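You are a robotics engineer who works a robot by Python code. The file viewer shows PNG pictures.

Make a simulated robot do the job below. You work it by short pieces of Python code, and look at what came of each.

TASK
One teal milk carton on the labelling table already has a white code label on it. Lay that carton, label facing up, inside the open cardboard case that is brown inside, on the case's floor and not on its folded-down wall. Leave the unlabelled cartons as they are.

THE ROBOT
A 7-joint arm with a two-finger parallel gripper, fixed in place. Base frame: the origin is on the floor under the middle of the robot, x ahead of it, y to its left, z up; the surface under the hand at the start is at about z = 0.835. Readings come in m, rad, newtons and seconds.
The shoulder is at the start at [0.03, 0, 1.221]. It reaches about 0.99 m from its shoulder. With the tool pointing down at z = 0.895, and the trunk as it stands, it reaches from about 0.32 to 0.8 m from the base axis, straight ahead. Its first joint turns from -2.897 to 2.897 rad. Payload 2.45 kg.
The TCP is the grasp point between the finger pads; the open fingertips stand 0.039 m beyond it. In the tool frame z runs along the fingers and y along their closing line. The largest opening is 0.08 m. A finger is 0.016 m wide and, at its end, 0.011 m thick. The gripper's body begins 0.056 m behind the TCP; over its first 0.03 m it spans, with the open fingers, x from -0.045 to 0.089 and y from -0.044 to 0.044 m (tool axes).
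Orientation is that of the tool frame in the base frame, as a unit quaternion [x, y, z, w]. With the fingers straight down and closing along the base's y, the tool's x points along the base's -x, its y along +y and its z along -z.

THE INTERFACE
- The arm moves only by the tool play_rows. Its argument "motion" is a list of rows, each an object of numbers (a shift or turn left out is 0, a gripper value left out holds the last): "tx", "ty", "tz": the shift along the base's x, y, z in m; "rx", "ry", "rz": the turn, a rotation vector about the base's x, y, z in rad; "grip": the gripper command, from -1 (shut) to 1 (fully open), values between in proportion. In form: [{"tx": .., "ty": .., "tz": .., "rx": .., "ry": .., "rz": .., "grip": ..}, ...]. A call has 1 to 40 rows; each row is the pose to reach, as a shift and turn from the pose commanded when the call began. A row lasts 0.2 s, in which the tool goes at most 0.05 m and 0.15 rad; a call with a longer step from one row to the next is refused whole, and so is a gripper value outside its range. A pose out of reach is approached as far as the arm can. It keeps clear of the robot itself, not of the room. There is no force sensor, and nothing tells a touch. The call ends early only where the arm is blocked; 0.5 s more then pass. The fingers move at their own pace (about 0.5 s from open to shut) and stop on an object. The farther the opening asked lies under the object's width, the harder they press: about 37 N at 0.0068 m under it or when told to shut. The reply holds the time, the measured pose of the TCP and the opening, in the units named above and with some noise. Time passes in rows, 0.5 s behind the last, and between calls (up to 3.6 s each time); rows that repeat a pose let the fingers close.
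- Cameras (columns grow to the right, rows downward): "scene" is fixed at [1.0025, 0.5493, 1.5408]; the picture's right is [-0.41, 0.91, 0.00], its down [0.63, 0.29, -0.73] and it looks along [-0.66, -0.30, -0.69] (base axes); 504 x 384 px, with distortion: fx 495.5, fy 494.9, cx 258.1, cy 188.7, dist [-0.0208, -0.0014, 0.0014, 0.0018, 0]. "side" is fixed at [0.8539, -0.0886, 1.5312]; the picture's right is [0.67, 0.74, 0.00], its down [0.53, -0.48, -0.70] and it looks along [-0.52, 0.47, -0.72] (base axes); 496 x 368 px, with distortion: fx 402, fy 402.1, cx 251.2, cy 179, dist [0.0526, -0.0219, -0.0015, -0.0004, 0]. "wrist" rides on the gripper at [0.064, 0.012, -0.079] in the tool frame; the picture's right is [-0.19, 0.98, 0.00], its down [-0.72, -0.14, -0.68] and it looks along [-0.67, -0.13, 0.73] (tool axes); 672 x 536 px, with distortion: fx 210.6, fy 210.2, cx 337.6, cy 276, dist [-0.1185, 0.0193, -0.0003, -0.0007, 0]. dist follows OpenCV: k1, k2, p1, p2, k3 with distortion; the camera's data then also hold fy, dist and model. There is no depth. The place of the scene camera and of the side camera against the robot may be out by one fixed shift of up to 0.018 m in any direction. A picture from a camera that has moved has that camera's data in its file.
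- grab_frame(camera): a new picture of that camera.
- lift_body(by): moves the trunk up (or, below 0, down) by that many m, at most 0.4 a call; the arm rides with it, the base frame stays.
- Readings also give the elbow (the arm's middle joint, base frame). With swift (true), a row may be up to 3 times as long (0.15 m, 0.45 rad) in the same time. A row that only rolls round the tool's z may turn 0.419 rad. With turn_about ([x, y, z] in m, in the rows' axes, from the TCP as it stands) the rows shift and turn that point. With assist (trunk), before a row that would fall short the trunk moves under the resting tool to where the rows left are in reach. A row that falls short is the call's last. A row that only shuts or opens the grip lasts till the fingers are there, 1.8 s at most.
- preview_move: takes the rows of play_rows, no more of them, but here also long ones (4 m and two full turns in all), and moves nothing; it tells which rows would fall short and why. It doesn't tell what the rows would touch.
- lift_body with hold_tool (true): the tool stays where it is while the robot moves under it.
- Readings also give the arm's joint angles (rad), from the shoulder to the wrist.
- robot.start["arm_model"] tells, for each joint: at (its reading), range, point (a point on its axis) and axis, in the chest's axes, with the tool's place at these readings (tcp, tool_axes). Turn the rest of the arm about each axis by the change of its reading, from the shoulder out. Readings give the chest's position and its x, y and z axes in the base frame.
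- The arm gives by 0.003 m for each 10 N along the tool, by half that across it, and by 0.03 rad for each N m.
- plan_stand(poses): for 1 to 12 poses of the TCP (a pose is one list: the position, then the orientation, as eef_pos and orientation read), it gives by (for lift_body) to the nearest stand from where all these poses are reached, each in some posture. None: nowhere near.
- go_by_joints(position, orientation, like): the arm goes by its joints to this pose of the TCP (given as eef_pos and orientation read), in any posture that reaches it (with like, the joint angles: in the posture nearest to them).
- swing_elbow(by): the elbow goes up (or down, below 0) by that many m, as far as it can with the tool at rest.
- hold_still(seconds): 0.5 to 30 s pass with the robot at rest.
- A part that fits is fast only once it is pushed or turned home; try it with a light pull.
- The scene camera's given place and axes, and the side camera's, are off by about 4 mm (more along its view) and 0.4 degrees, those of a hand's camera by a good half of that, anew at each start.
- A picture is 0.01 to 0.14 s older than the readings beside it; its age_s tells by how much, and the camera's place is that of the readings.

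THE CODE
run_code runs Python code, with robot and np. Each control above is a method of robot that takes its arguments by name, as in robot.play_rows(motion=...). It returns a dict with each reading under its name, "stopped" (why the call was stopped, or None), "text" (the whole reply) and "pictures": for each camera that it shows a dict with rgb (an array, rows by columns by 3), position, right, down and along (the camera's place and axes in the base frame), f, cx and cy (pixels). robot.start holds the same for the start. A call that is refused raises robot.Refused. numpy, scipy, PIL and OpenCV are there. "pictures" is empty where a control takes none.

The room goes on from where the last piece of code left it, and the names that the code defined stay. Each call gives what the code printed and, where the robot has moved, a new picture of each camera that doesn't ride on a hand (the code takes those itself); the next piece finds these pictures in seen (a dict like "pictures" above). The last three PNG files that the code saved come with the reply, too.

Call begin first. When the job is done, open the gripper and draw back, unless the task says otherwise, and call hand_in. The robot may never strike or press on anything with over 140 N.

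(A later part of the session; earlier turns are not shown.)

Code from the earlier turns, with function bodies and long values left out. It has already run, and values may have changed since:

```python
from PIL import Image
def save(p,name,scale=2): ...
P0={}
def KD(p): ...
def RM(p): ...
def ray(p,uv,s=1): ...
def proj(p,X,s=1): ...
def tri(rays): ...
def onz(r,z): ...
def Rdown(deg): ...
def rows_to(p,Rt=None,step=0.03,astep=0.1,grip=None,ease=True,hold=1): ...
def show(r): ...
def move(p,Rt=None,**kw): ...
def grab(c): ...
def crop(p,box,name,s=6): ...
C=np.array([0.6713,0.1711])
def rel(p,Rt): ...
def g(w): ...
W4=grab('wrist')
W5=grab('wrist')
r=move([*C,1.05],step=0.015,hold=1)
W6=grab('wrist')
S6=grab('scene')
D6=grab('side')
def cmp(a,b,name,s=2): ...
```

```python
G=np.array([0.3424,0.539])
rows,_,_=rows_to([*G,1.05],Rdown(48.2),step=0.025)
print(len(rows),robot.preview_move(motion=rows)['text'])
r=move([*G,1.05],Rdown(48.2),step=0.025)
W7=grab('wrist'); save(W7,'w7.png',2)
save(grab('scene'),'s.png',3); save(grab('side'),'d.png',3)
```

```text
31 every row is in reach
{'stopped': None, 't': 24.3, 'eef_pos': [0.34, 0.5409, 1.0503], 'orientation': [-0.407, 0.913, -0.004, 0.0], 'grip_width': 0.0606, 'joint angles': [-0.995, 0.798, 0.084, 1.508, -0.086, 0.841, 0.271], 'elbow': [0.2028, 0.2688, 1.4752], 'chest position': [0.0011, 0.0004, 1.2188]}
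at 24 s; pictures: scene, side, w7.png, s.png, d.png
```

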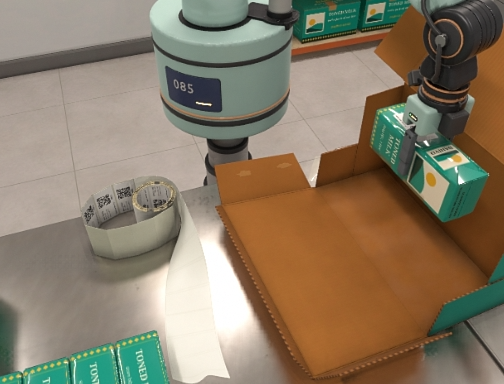

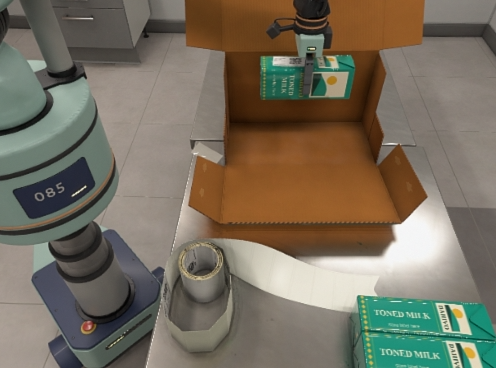

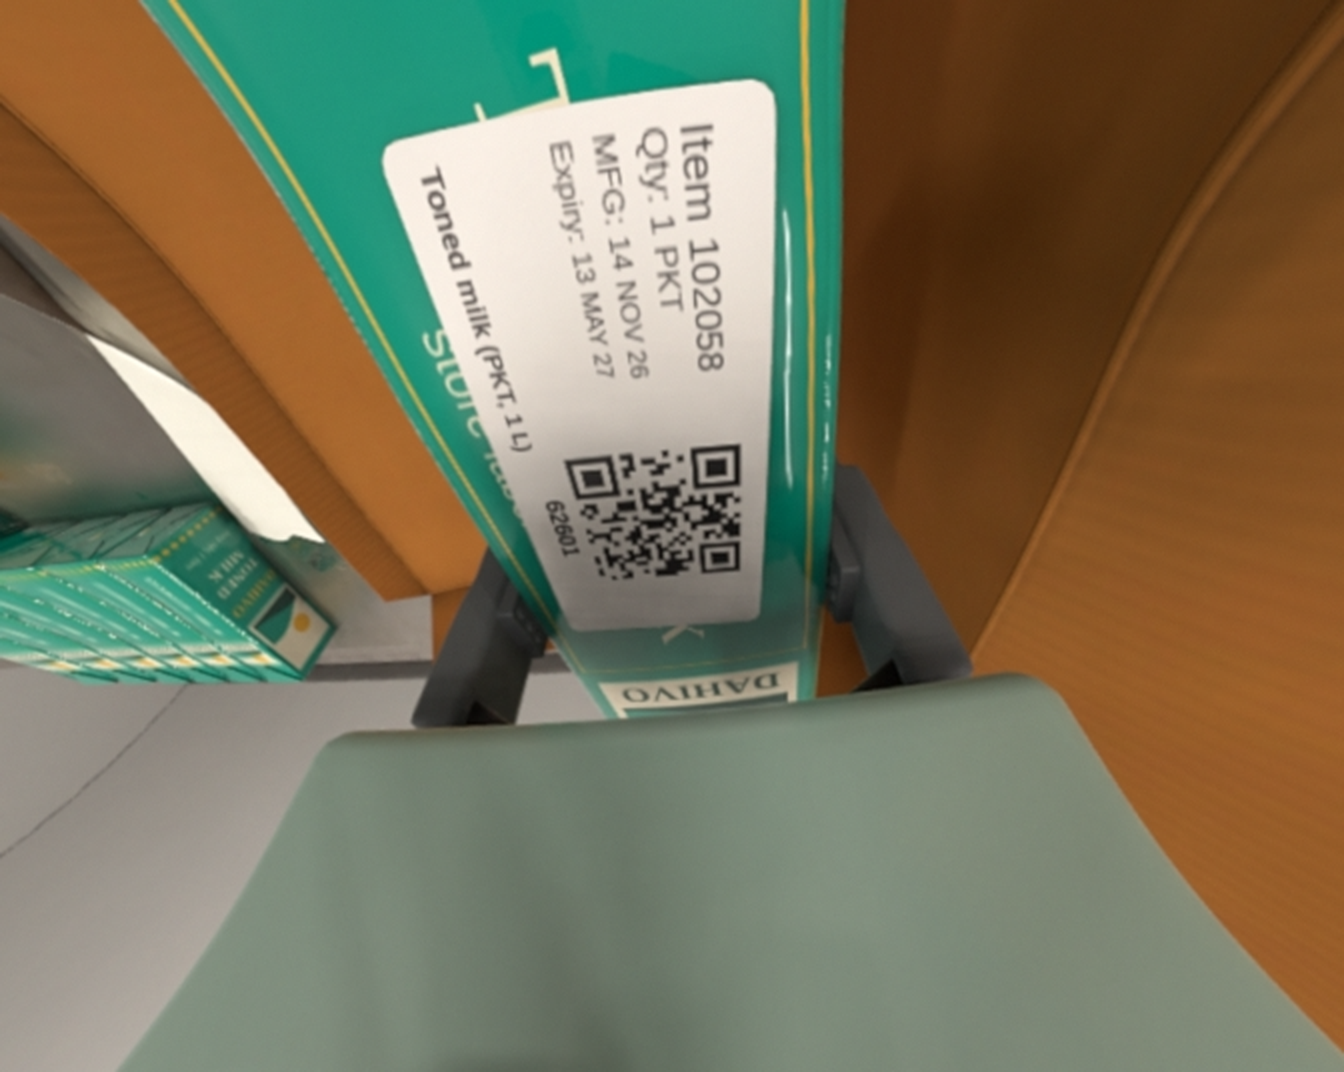

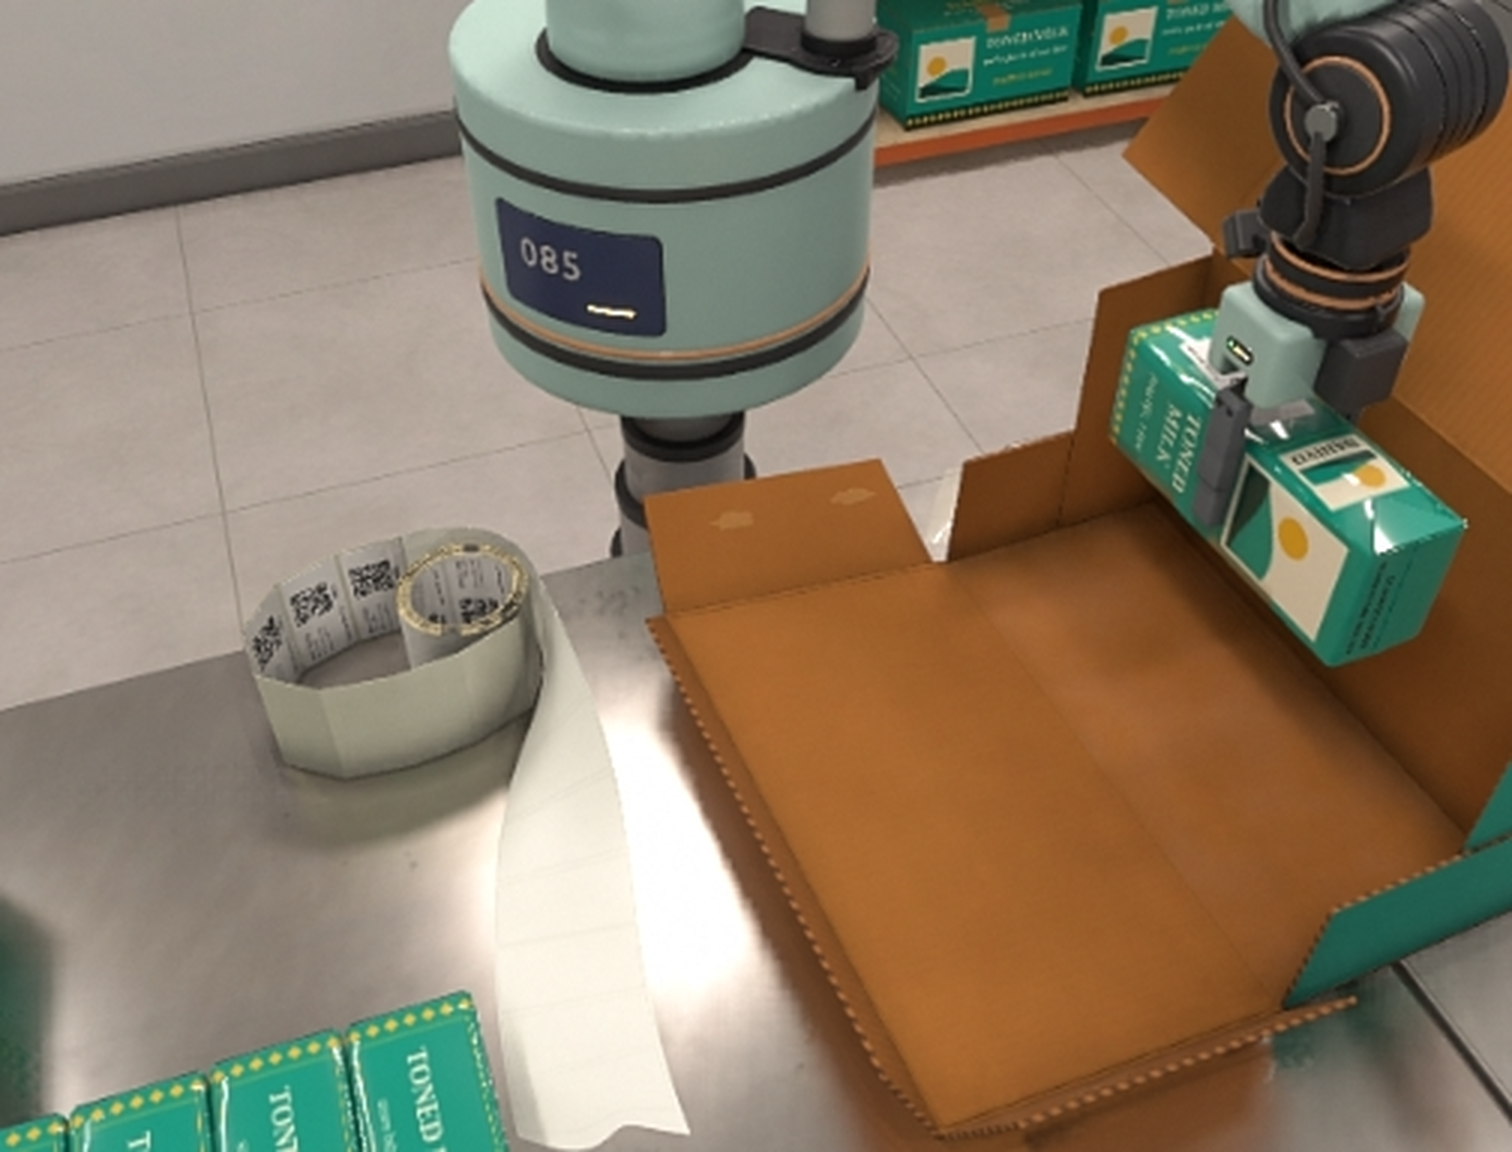

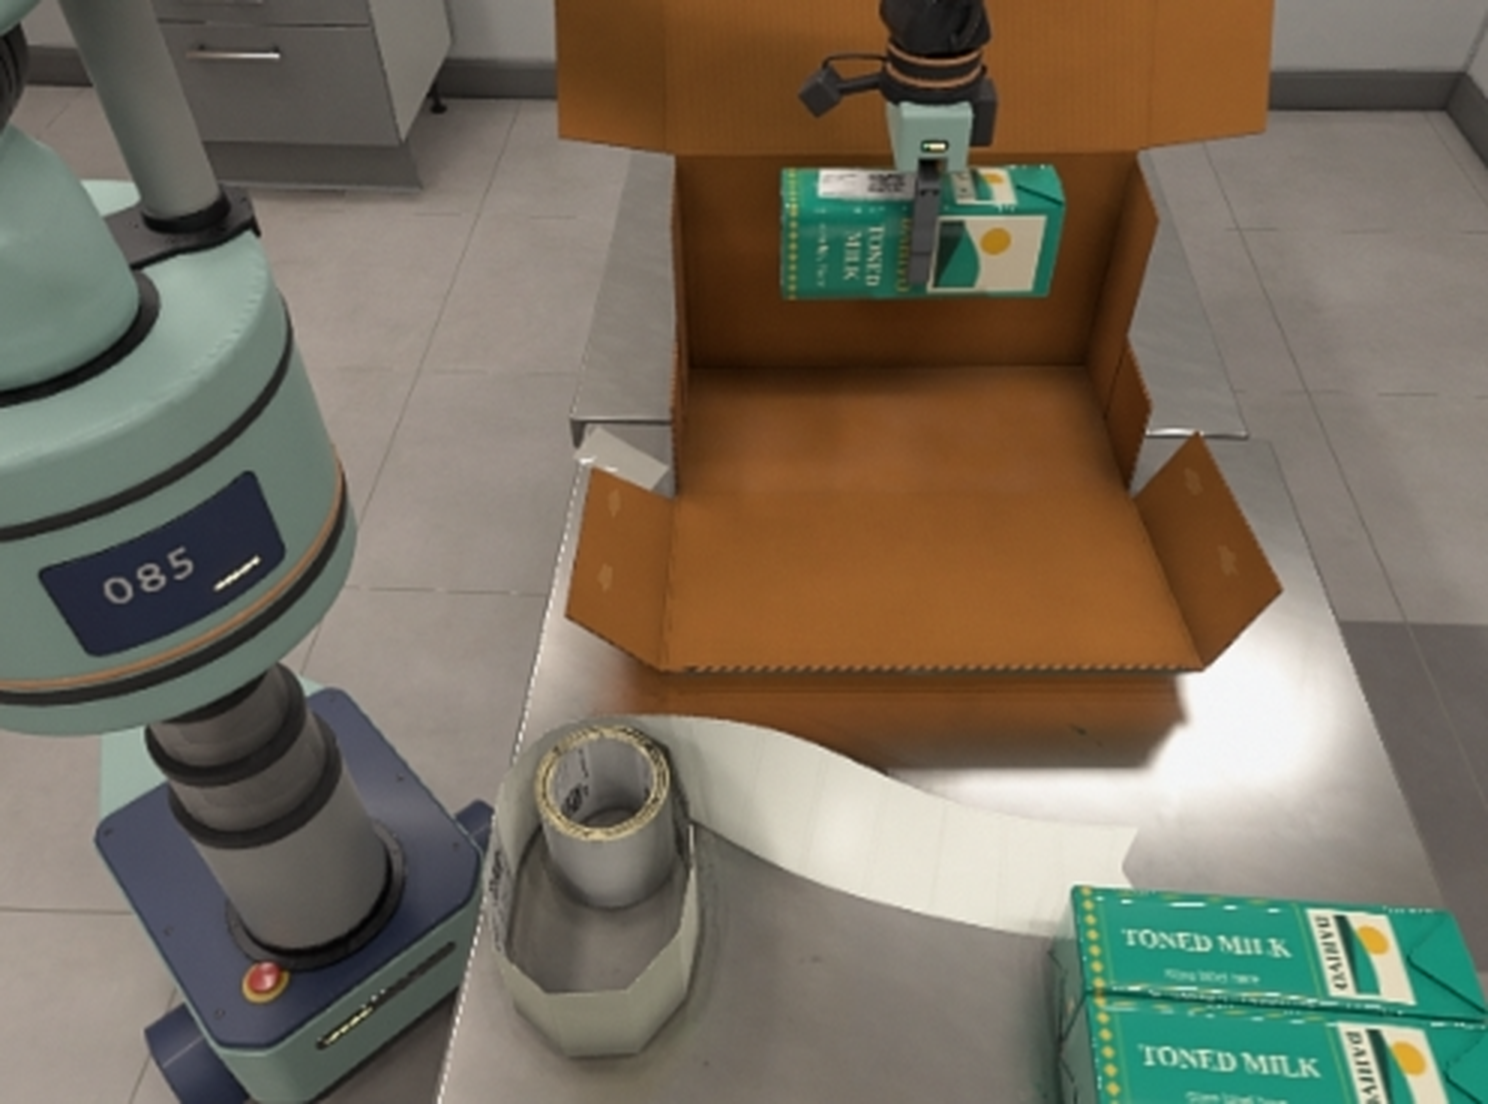

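```python
for a,b in [((1112,441),(781,298)),((1330,668),(1049,295)),((1130,331),(781,201)),((1375,556),(1064,198))]:
    print(tri([ray(P0['scene'],a,3),ray(P0['side'],b,3)]))
r=move([*G,0.925],step=0.015,hold=2)
W8=grab('wrist'); save(W8,'w8.png',2)
S8=grab('scene');D8=grab('side')
crop(S8,(280,40,504,340),'s.png',4); crop(D8,(180,0,440,230),'d.png',5)
```

```text
(array([0.2966, 0.446 , 0.9959]), [0.002660616976610786, 0.0026606169766107885])
(array([0.4355, 0.5924, 1.0017]), [0.0019394819131712054, 0.0019394819131711705])
(array([0.2973, 0.4444, 1.0761]), [0.004895285401963193, 0.004895285401963105])
(array([0.4312, 0.594 , 1.0775]), [0.004280104349824392, 0.004280104349824361])
{'stopped': None, 't': 27.4, 'eef_pos': [0.34, 0.5391, 0.9244], 'orientation': [-0.407, 0.913, -0.004, 0.0], 'grip_width': 0.0606, 'joint angles': [-1.005, 1.011, 0.068, 1.482, -0.103, 0.654, 0.283], 'elbow': [0.2225, 0.3092, 1.4035], 'chest position': [0.0011, 0.0004, 1.2188]}
at 27 s; pictures: scene, side, w8.png, s.png, d.png
```

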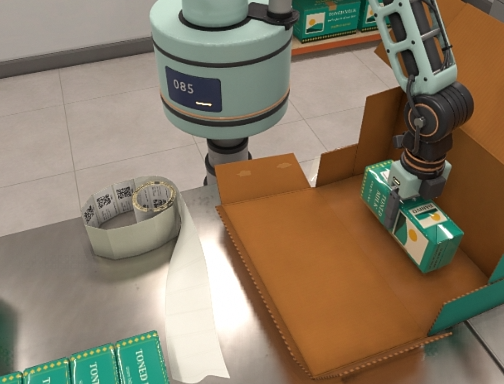

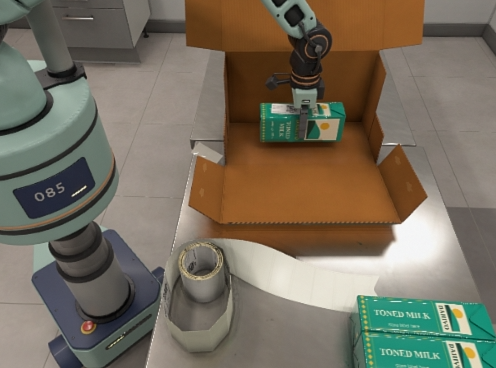

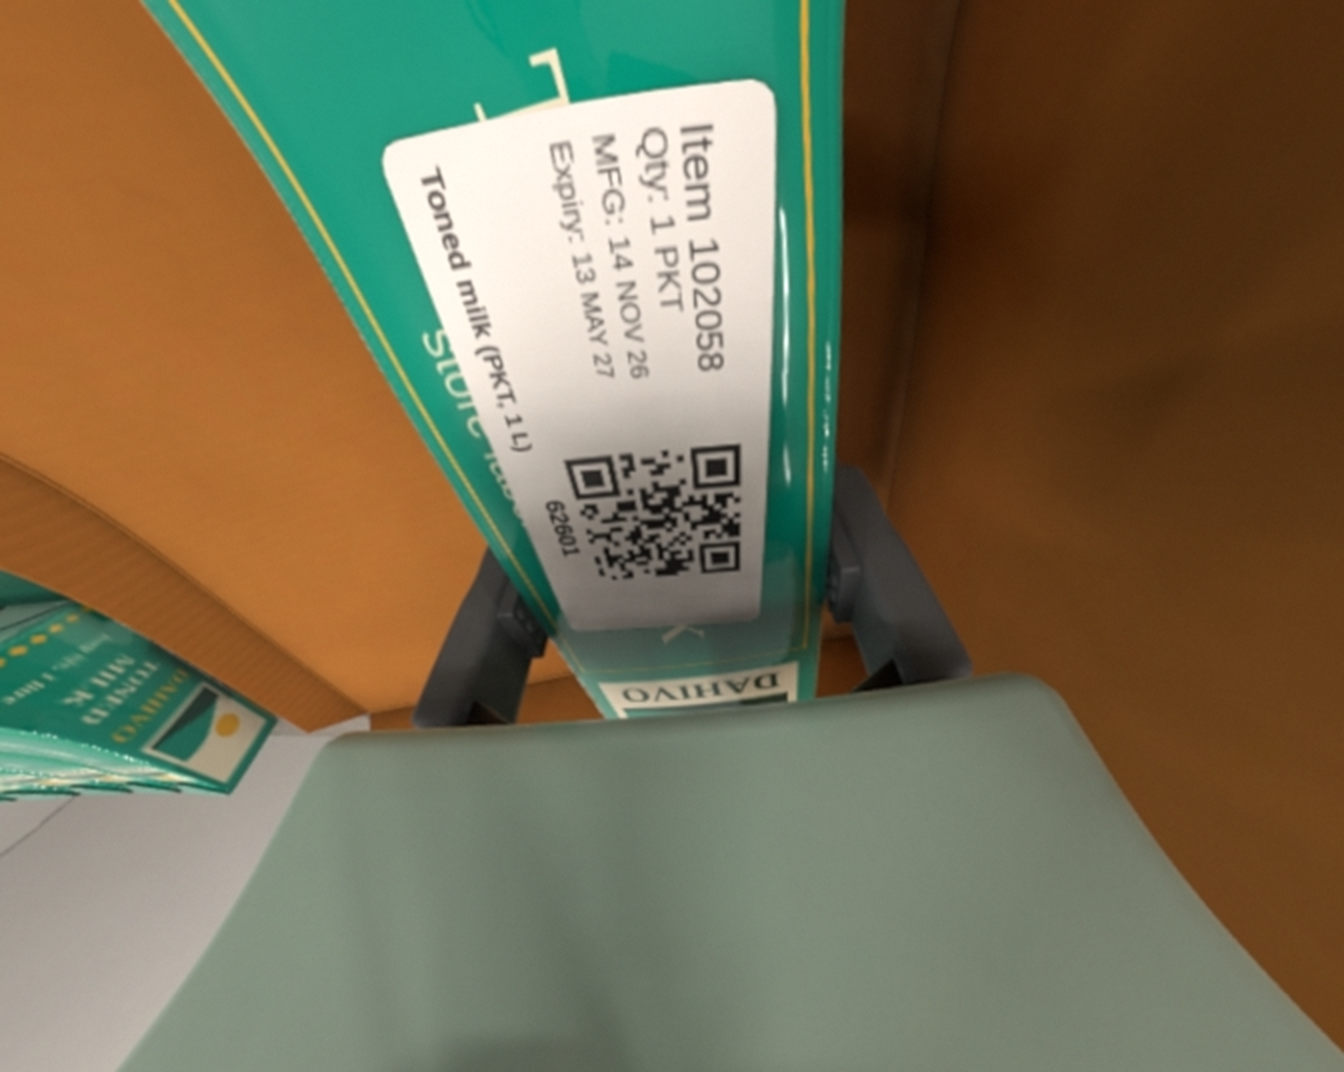

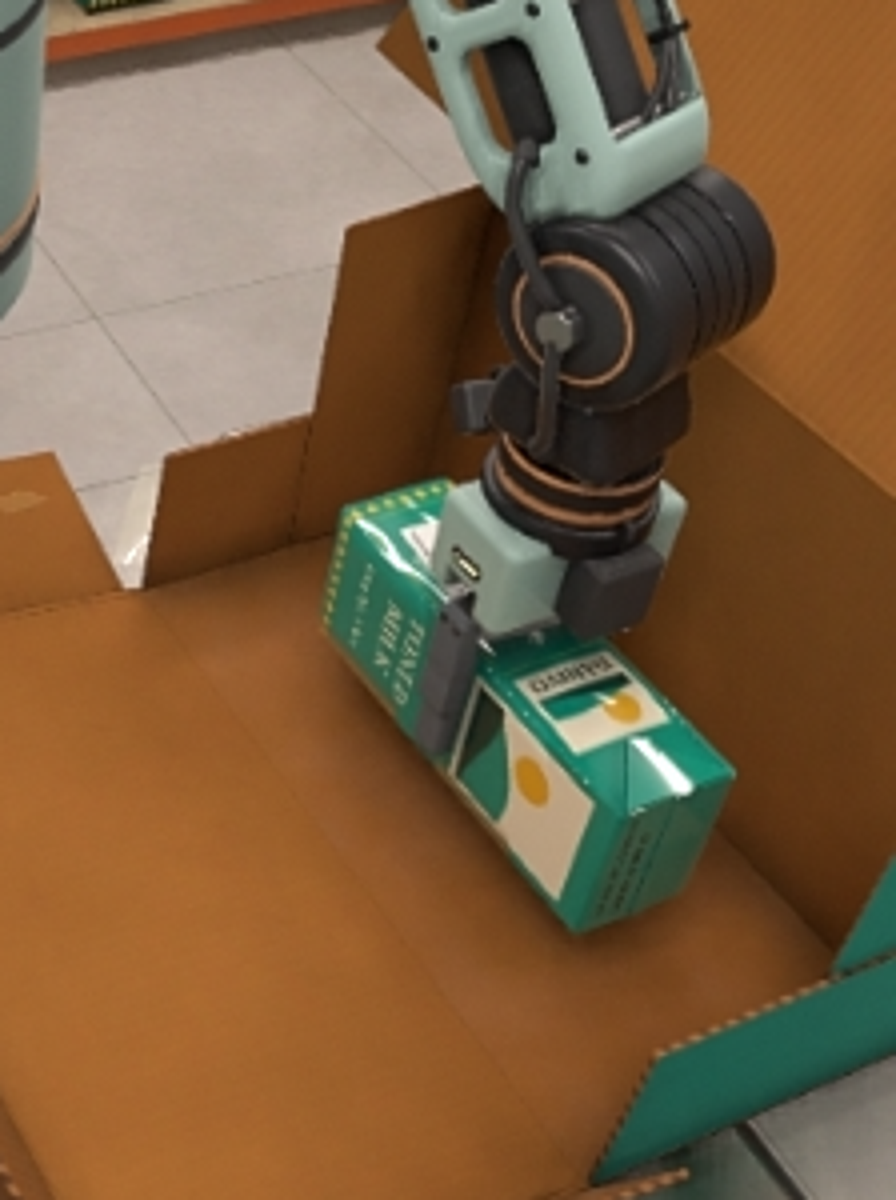

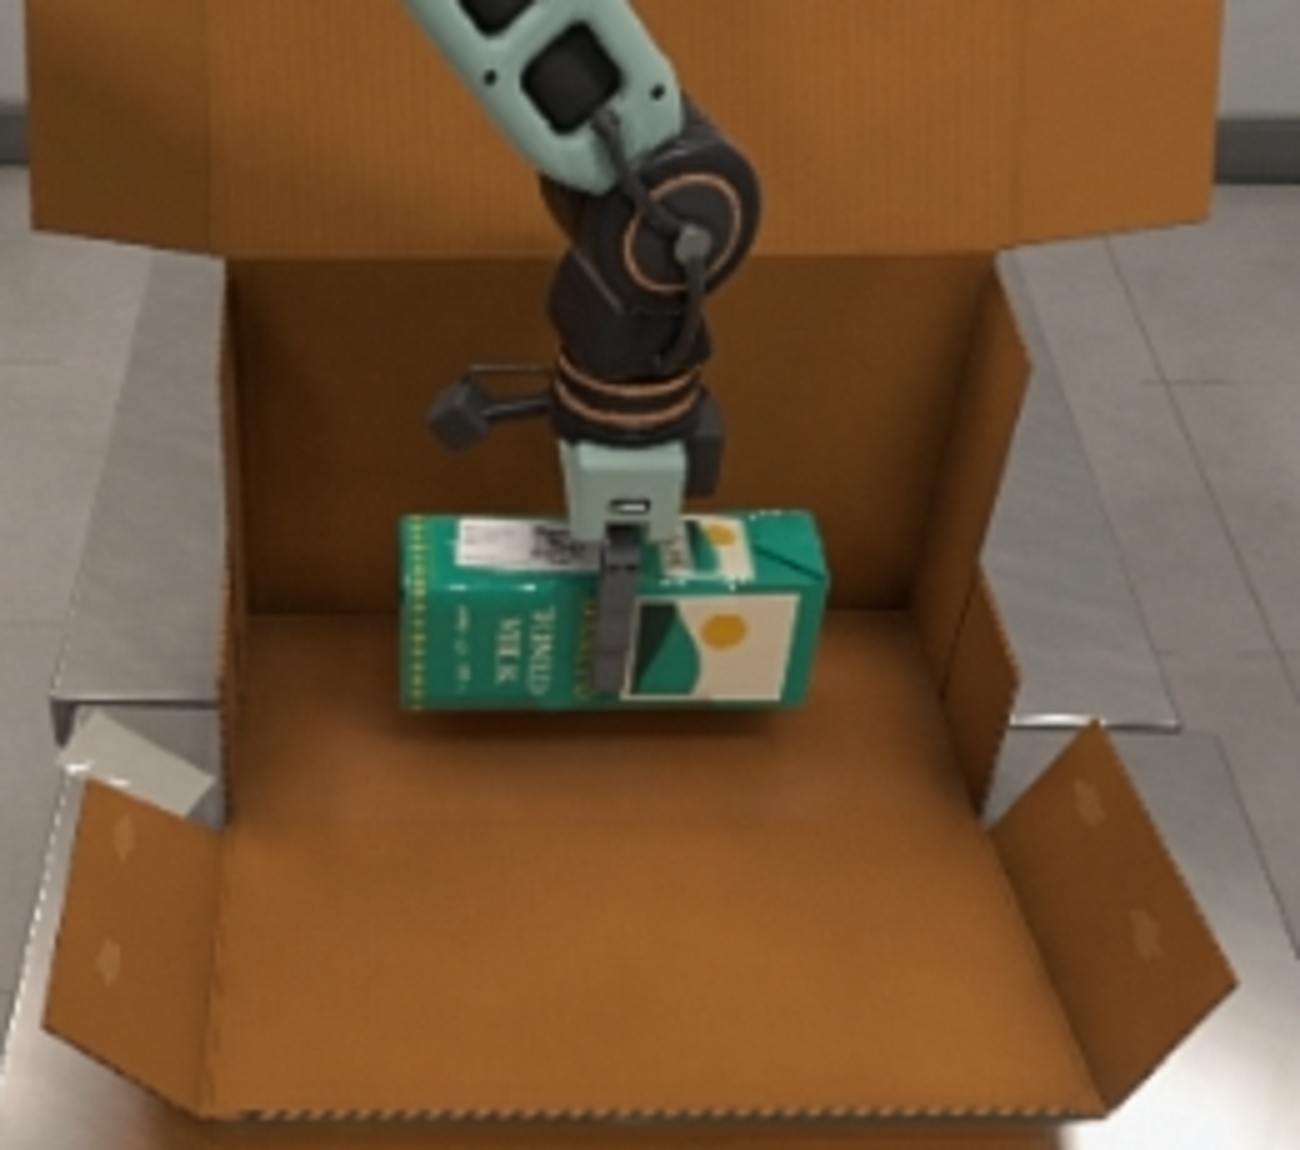

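```python
r=move([*G,0.900],step=0.008,hold=2)
for z in [0.897,0.894,0.892,0.890]:
    r=move([*G,z],step=0.008,hold=2)
    print('cmd',z,'diff',round(r['eef_pos'][2]-z,4))
    if r['stopped'] or r['eef_pos'][2]-z>0.0015: break
W9=grab('wrist'); save(W9,'w9.png',2)
S9=grab('scene');D9=grab('side')
crop(S9,(280,100,504,340),'s.png',5); crop(D9,(180,40,440,230),'d.png',5)
```

```text
{'stopped': None, 't': 28.9, 'eef_pos': [0.3412, 0.5403, 0.9003], 'orientation': [-0.407, 0.913, -0.004, 0.0], 'grip_width': 0.0606, 'joint angles': [-1.007, 1.056, 0.066, 1.464, -0.105, 0.625, 0.286], 'elbow': [0.2274, 0.3199, 1.3847], 'chest position': [0.0011, 0.0004, 1.2188]}
{'stopped': None, 't': 29.6, 'eef_pos': [0.3402, 0.5403, 0.8961], 'orientation': [-0.407, 0.913, -0.004, 0.0], 'grip_width': 0.0606, 'joint angles': [-1.009, 1.065, 0.065, 1.459, -0.106, 0.623, 0.286], 'elbow': [0.2248, 0.3198, 1.3793], 'chest position': [0.0011, 0.0005, 1.2187]}
cmd 0.897 diff -0.0009
{'stopped': None, 't': 30.3, 'eef_pos': [0.3398, 0.5399, 0.8939], 'orientation': [-0.407, 0.913, -0.004, 0.0], 'grip_width': 0.0606, 'joint angles': [-1.009, 1.066, 0.065, 1.461, -0.106, 0.62, 0.286], 'elbow': [0.2292, 0.3162, 1.3816], 'chest position': [0.001, 0.0004, 1.2187]}
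cmd 0.894 diff -0.0001
{'stopped': None, 't': 31.2, 'eef_pos': [0.3414, 0.539, 0.8921], 'orientation': [-0.407, 0.913, -0.003, -0.001], 'grip_width': 0.0606, 'joint angles': [-1.005, 1.07, 0.066, 1.459, -0.106, 0.618, 0.284], 'elbow': [0.2295, 0.3232, 1.3797], 'chest position': [0.001, 0.0004, 1.2188]}
cmd 0.892 diff 0.0001
{'stopped': None, 't': 31.8, 'eef_pos': [0.3417, 0.5392, 0.892], 'orientation': [-0.408, 0.913, 0.0, -0.002], 'grip_width': 0.0606, 'joint angles': [-1.004, 1.072, 0.07, 1.457, -0.105, 0.618, 0.281], 'elbow': [0.2322, 0.3164, 1.3779], 'chest position': [0.0008, 0.0, 1.2188]}
cmd 0.89 diff 0.002
at 32 s; pictures: scene, side, w9.png, s.png, d.png
```

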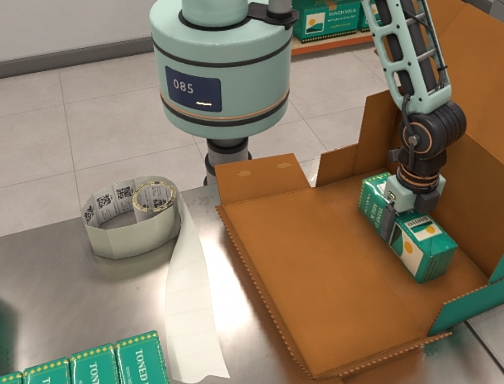

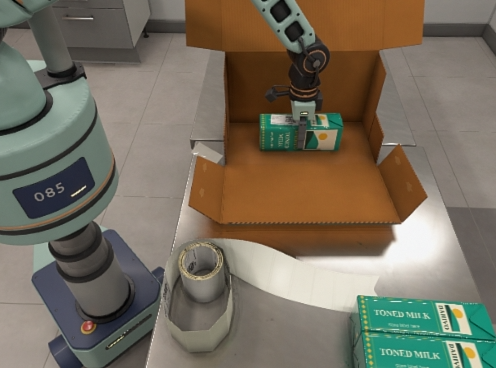

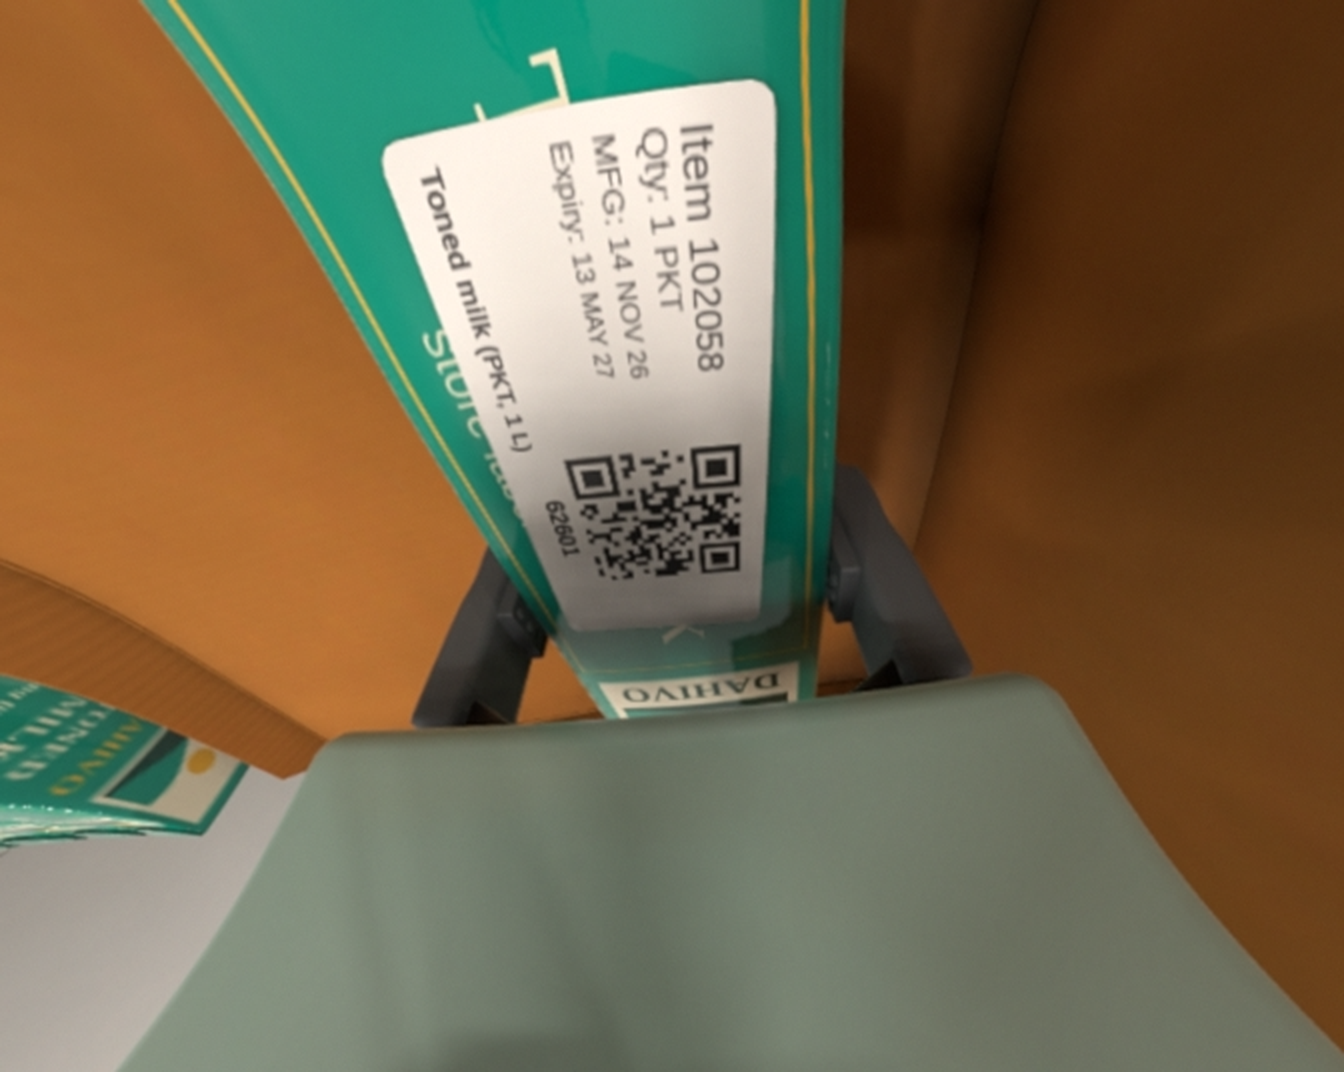

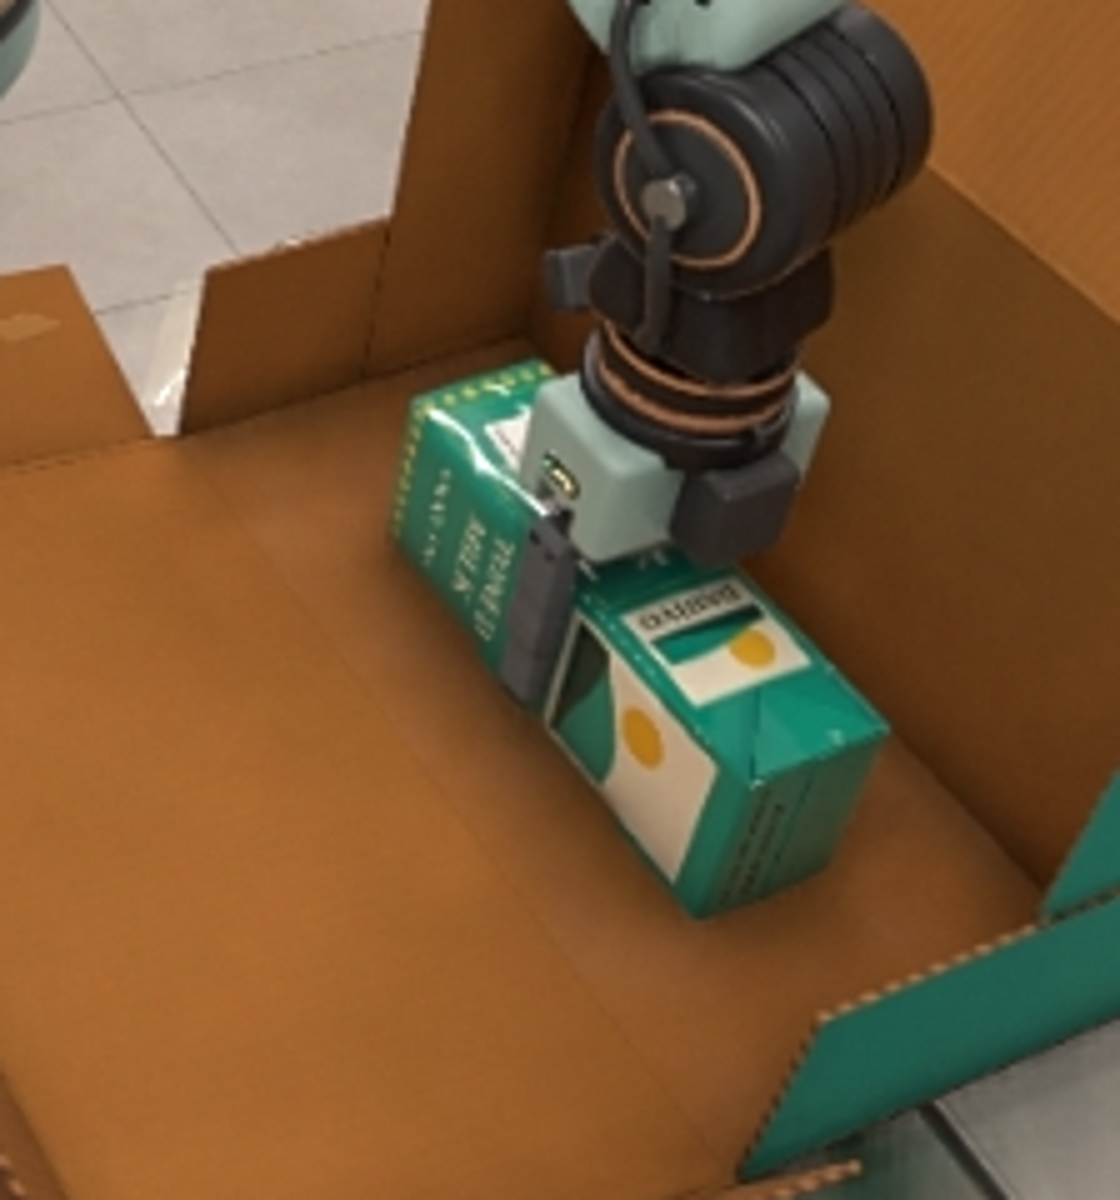

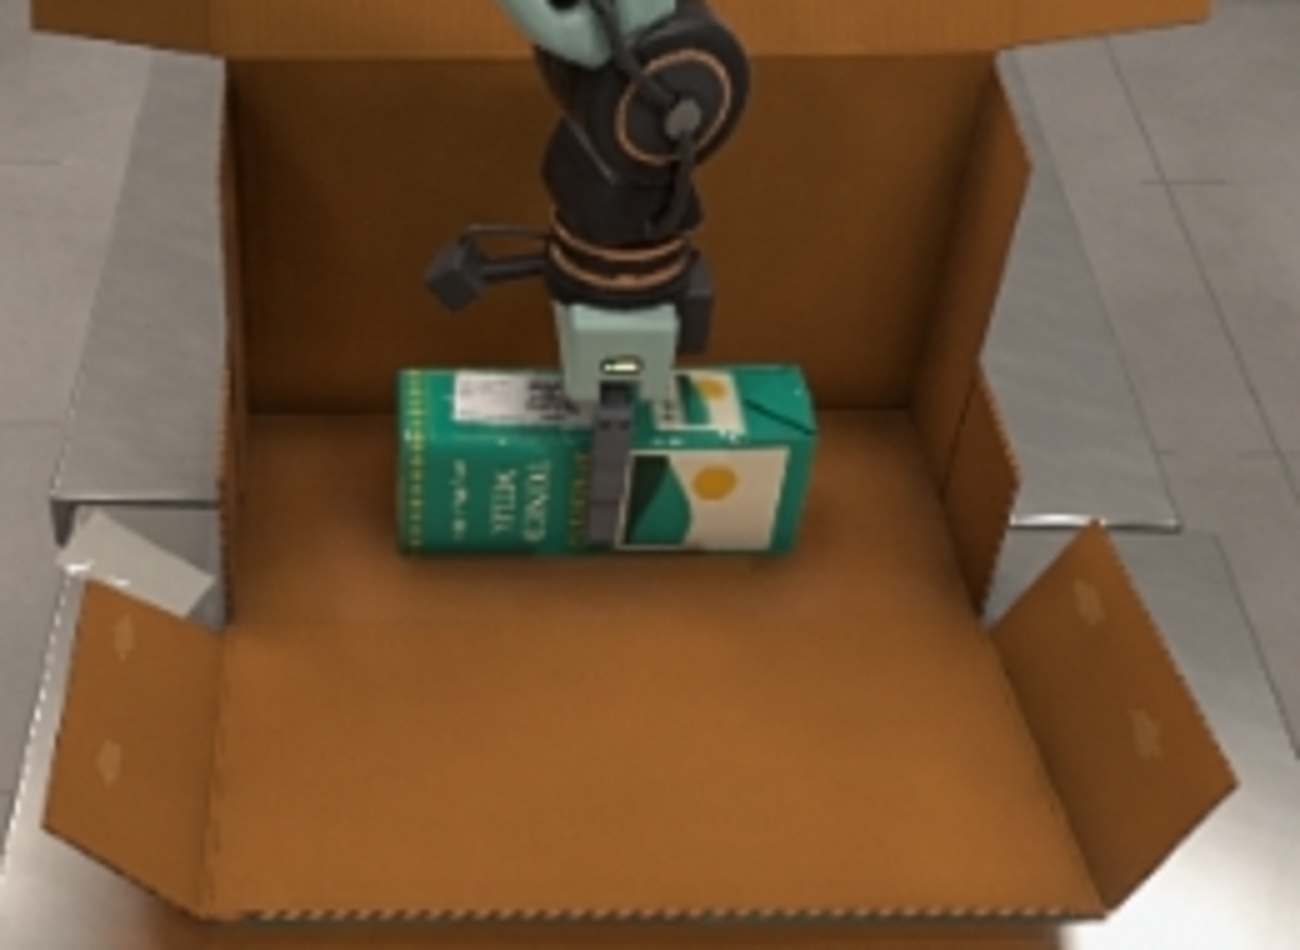

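```python
r=robot.play_rows(motion=[{'grip':g(0.068)}]); show(r)
r=robot.play_rows(motion=[{'grip':1.0}]*3); show(r)
if r['grip_width']>0.077:
    r=move([*G,0.98],step=0.012)
    r=move([*G,1.08],step=0.025)
W10=grab('wrist'); save(W10,'w10.png',2)
```

```text
{'stopped': None, 't': 32.7, 'eef_pos': [0.3422, 0.54, 0.8895], 'orientation': [-0.408, 0.913, 0.0, -0.001], 'grip_width': 0.0684, 'joint angles': [-1.004, 1.079, 0.068, 1.454, -0.105, 0.616, 0.281], 'elbow': [0.2313, 0.3183, 1.3766], 'chest position': [0.0008, 0.0, 1.2188]}
{'stopped': None, 't': 33.9, 'eef_pos': [0.342, 0.54, 0.8899], 'orientation': [-0.408, 0.913, 0.0, -0.002], 'grip_width': 0.08, 'joint angles': [-1.004, 1.077, 0.07, 1.452, -0.105, 0.618, 0.281], 'elbow': [0.2313, 0.3183, 1.3766], 'chest position': [0.0007, -0.0001, 1.2188]}
{'stopped': None, 't': 36.7, 'eef_pos': [0.3421, 0.5398, 0.9801], 'orientation': [-0.408, 0.913, 0.0, -0.002], 'grip_width': 0.08, 'joint angles': [-0.993, 0.913, 0.082, 1.503, -0.098, 0.733, 0.276], 'elbow': [0.2171, 0.2899, 1.4367], 'chest position': [0.0007, -0.0001, 1.2188]}
{'stopped': None, 't': 38.5, 'eef_pos': [0.3401, 0.5396, 1.0806], 'orientation': [-0.408, 0.913, 0.0, -0.002], 'grip_width': 0.08, 'joint angles': [-0.984, 0.757, 0.098, 1.494, -0.086, 0.897, 0.269], 'elbow': [0.1969, 0.2571, 1.4915], 'chest position': [-0.0001, -0.0008, 1.2199]}
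at 38 s; pictures: scene, side, w10.png
```

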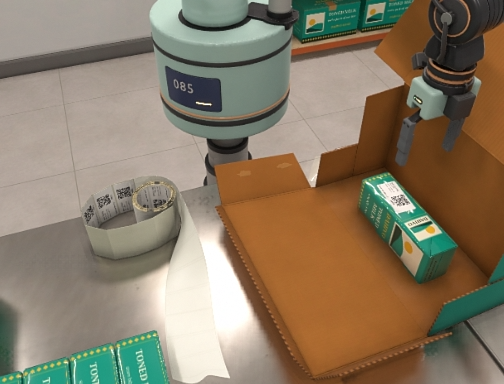

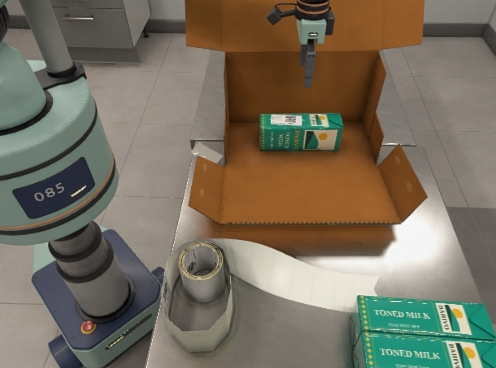

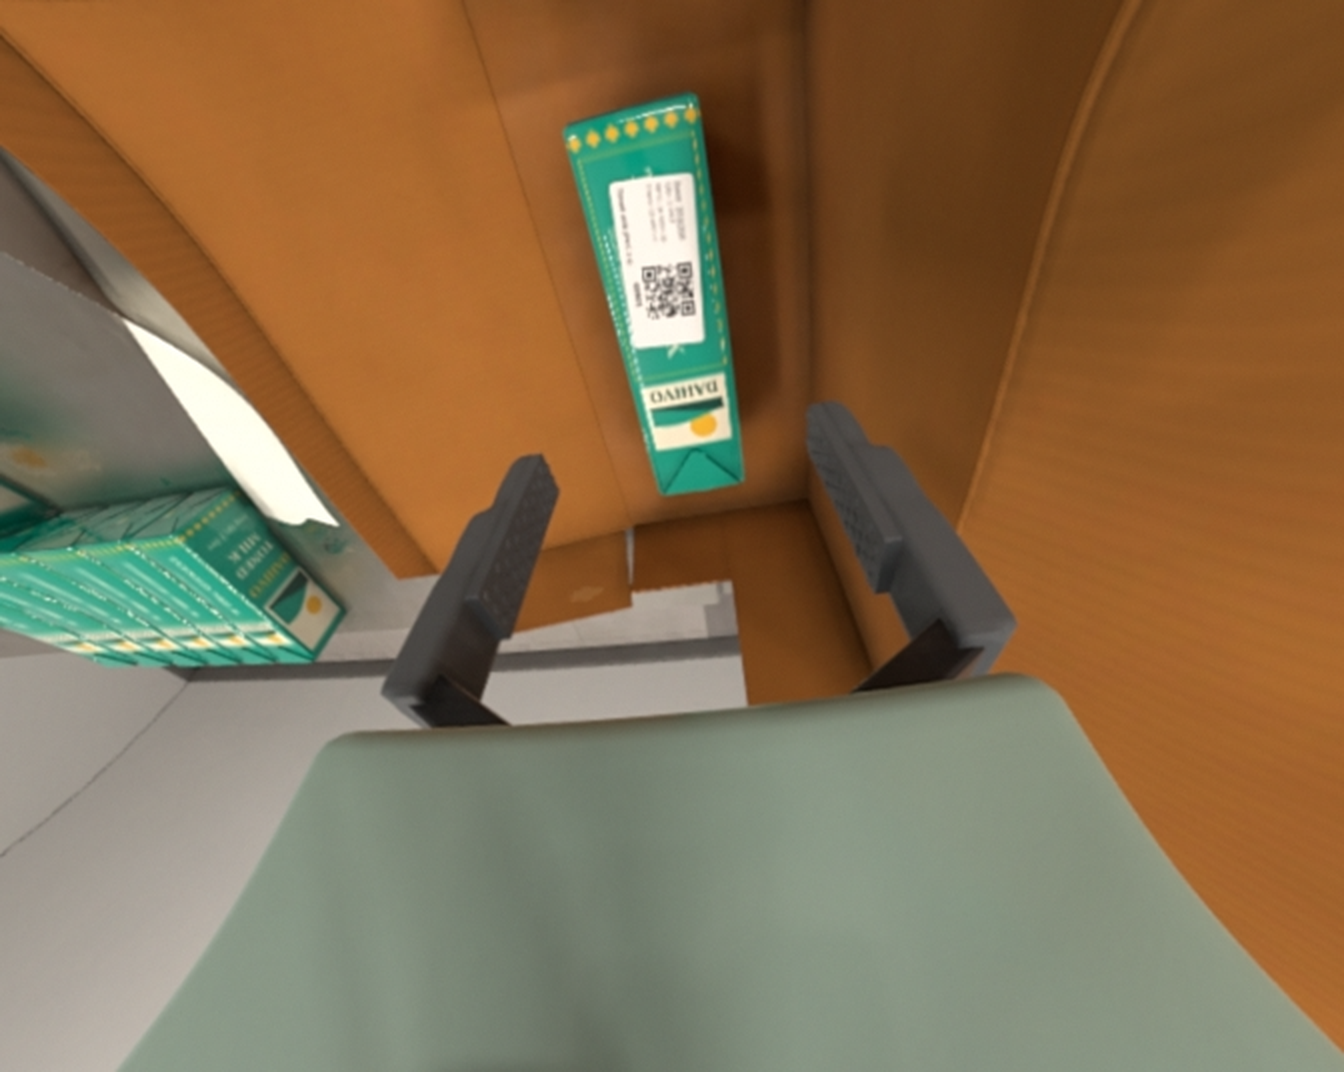

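```python
r=move([0.47,0.30,1.13],step=0.03)
r=robot.hold_still(seconds=2)
SF=grab('scene');DF=grab('side');WF=grab('wrist')
save(WF,'wf.png',2)
cmp(P0['scene'],SF,'s.png',3);cmp(P0['side'],DF,'d.png',3)
n=np.array([-0.745,0.667]);f0=np.array([0.4005,0.487])
for uv in [(563,128),(697,93),(745,482),(661,495)]:
    X=onz(ray(W10,uv,2),0.916); print(X,'behind the fold line by',round((X[:2]-f0)@n,3))
```

```text
{'stopped': None, 't': 41.8, 'eef_pos': [0.4694, 0.3017, 1.13], 'orientation': [-0.408, 0.913, 0.0, -0.002], 'grip_width': 0.08, 'joint angles': [-0.55, 0.501, 0.068, 1.813, -0.045, 0.831, -0.201], 'elbow': [0.2237, 0.1187, 1.5583], 'chest position': [-0.0007, -0.0016, 1.2214]}
[0.2968 0.4448 0.916 ] behind the fold line by 0.049
[0.253  0.4843 0.916 ] behind the fold line by 0.108
[0.3872 0.6334 0.916 ] behind the fold line by 0.108
[0.4307 0.5942 0.916 ] behind the fold line by 0.049
at 44 s; pictures: scene, side, wf.png, s.png, d.png
```

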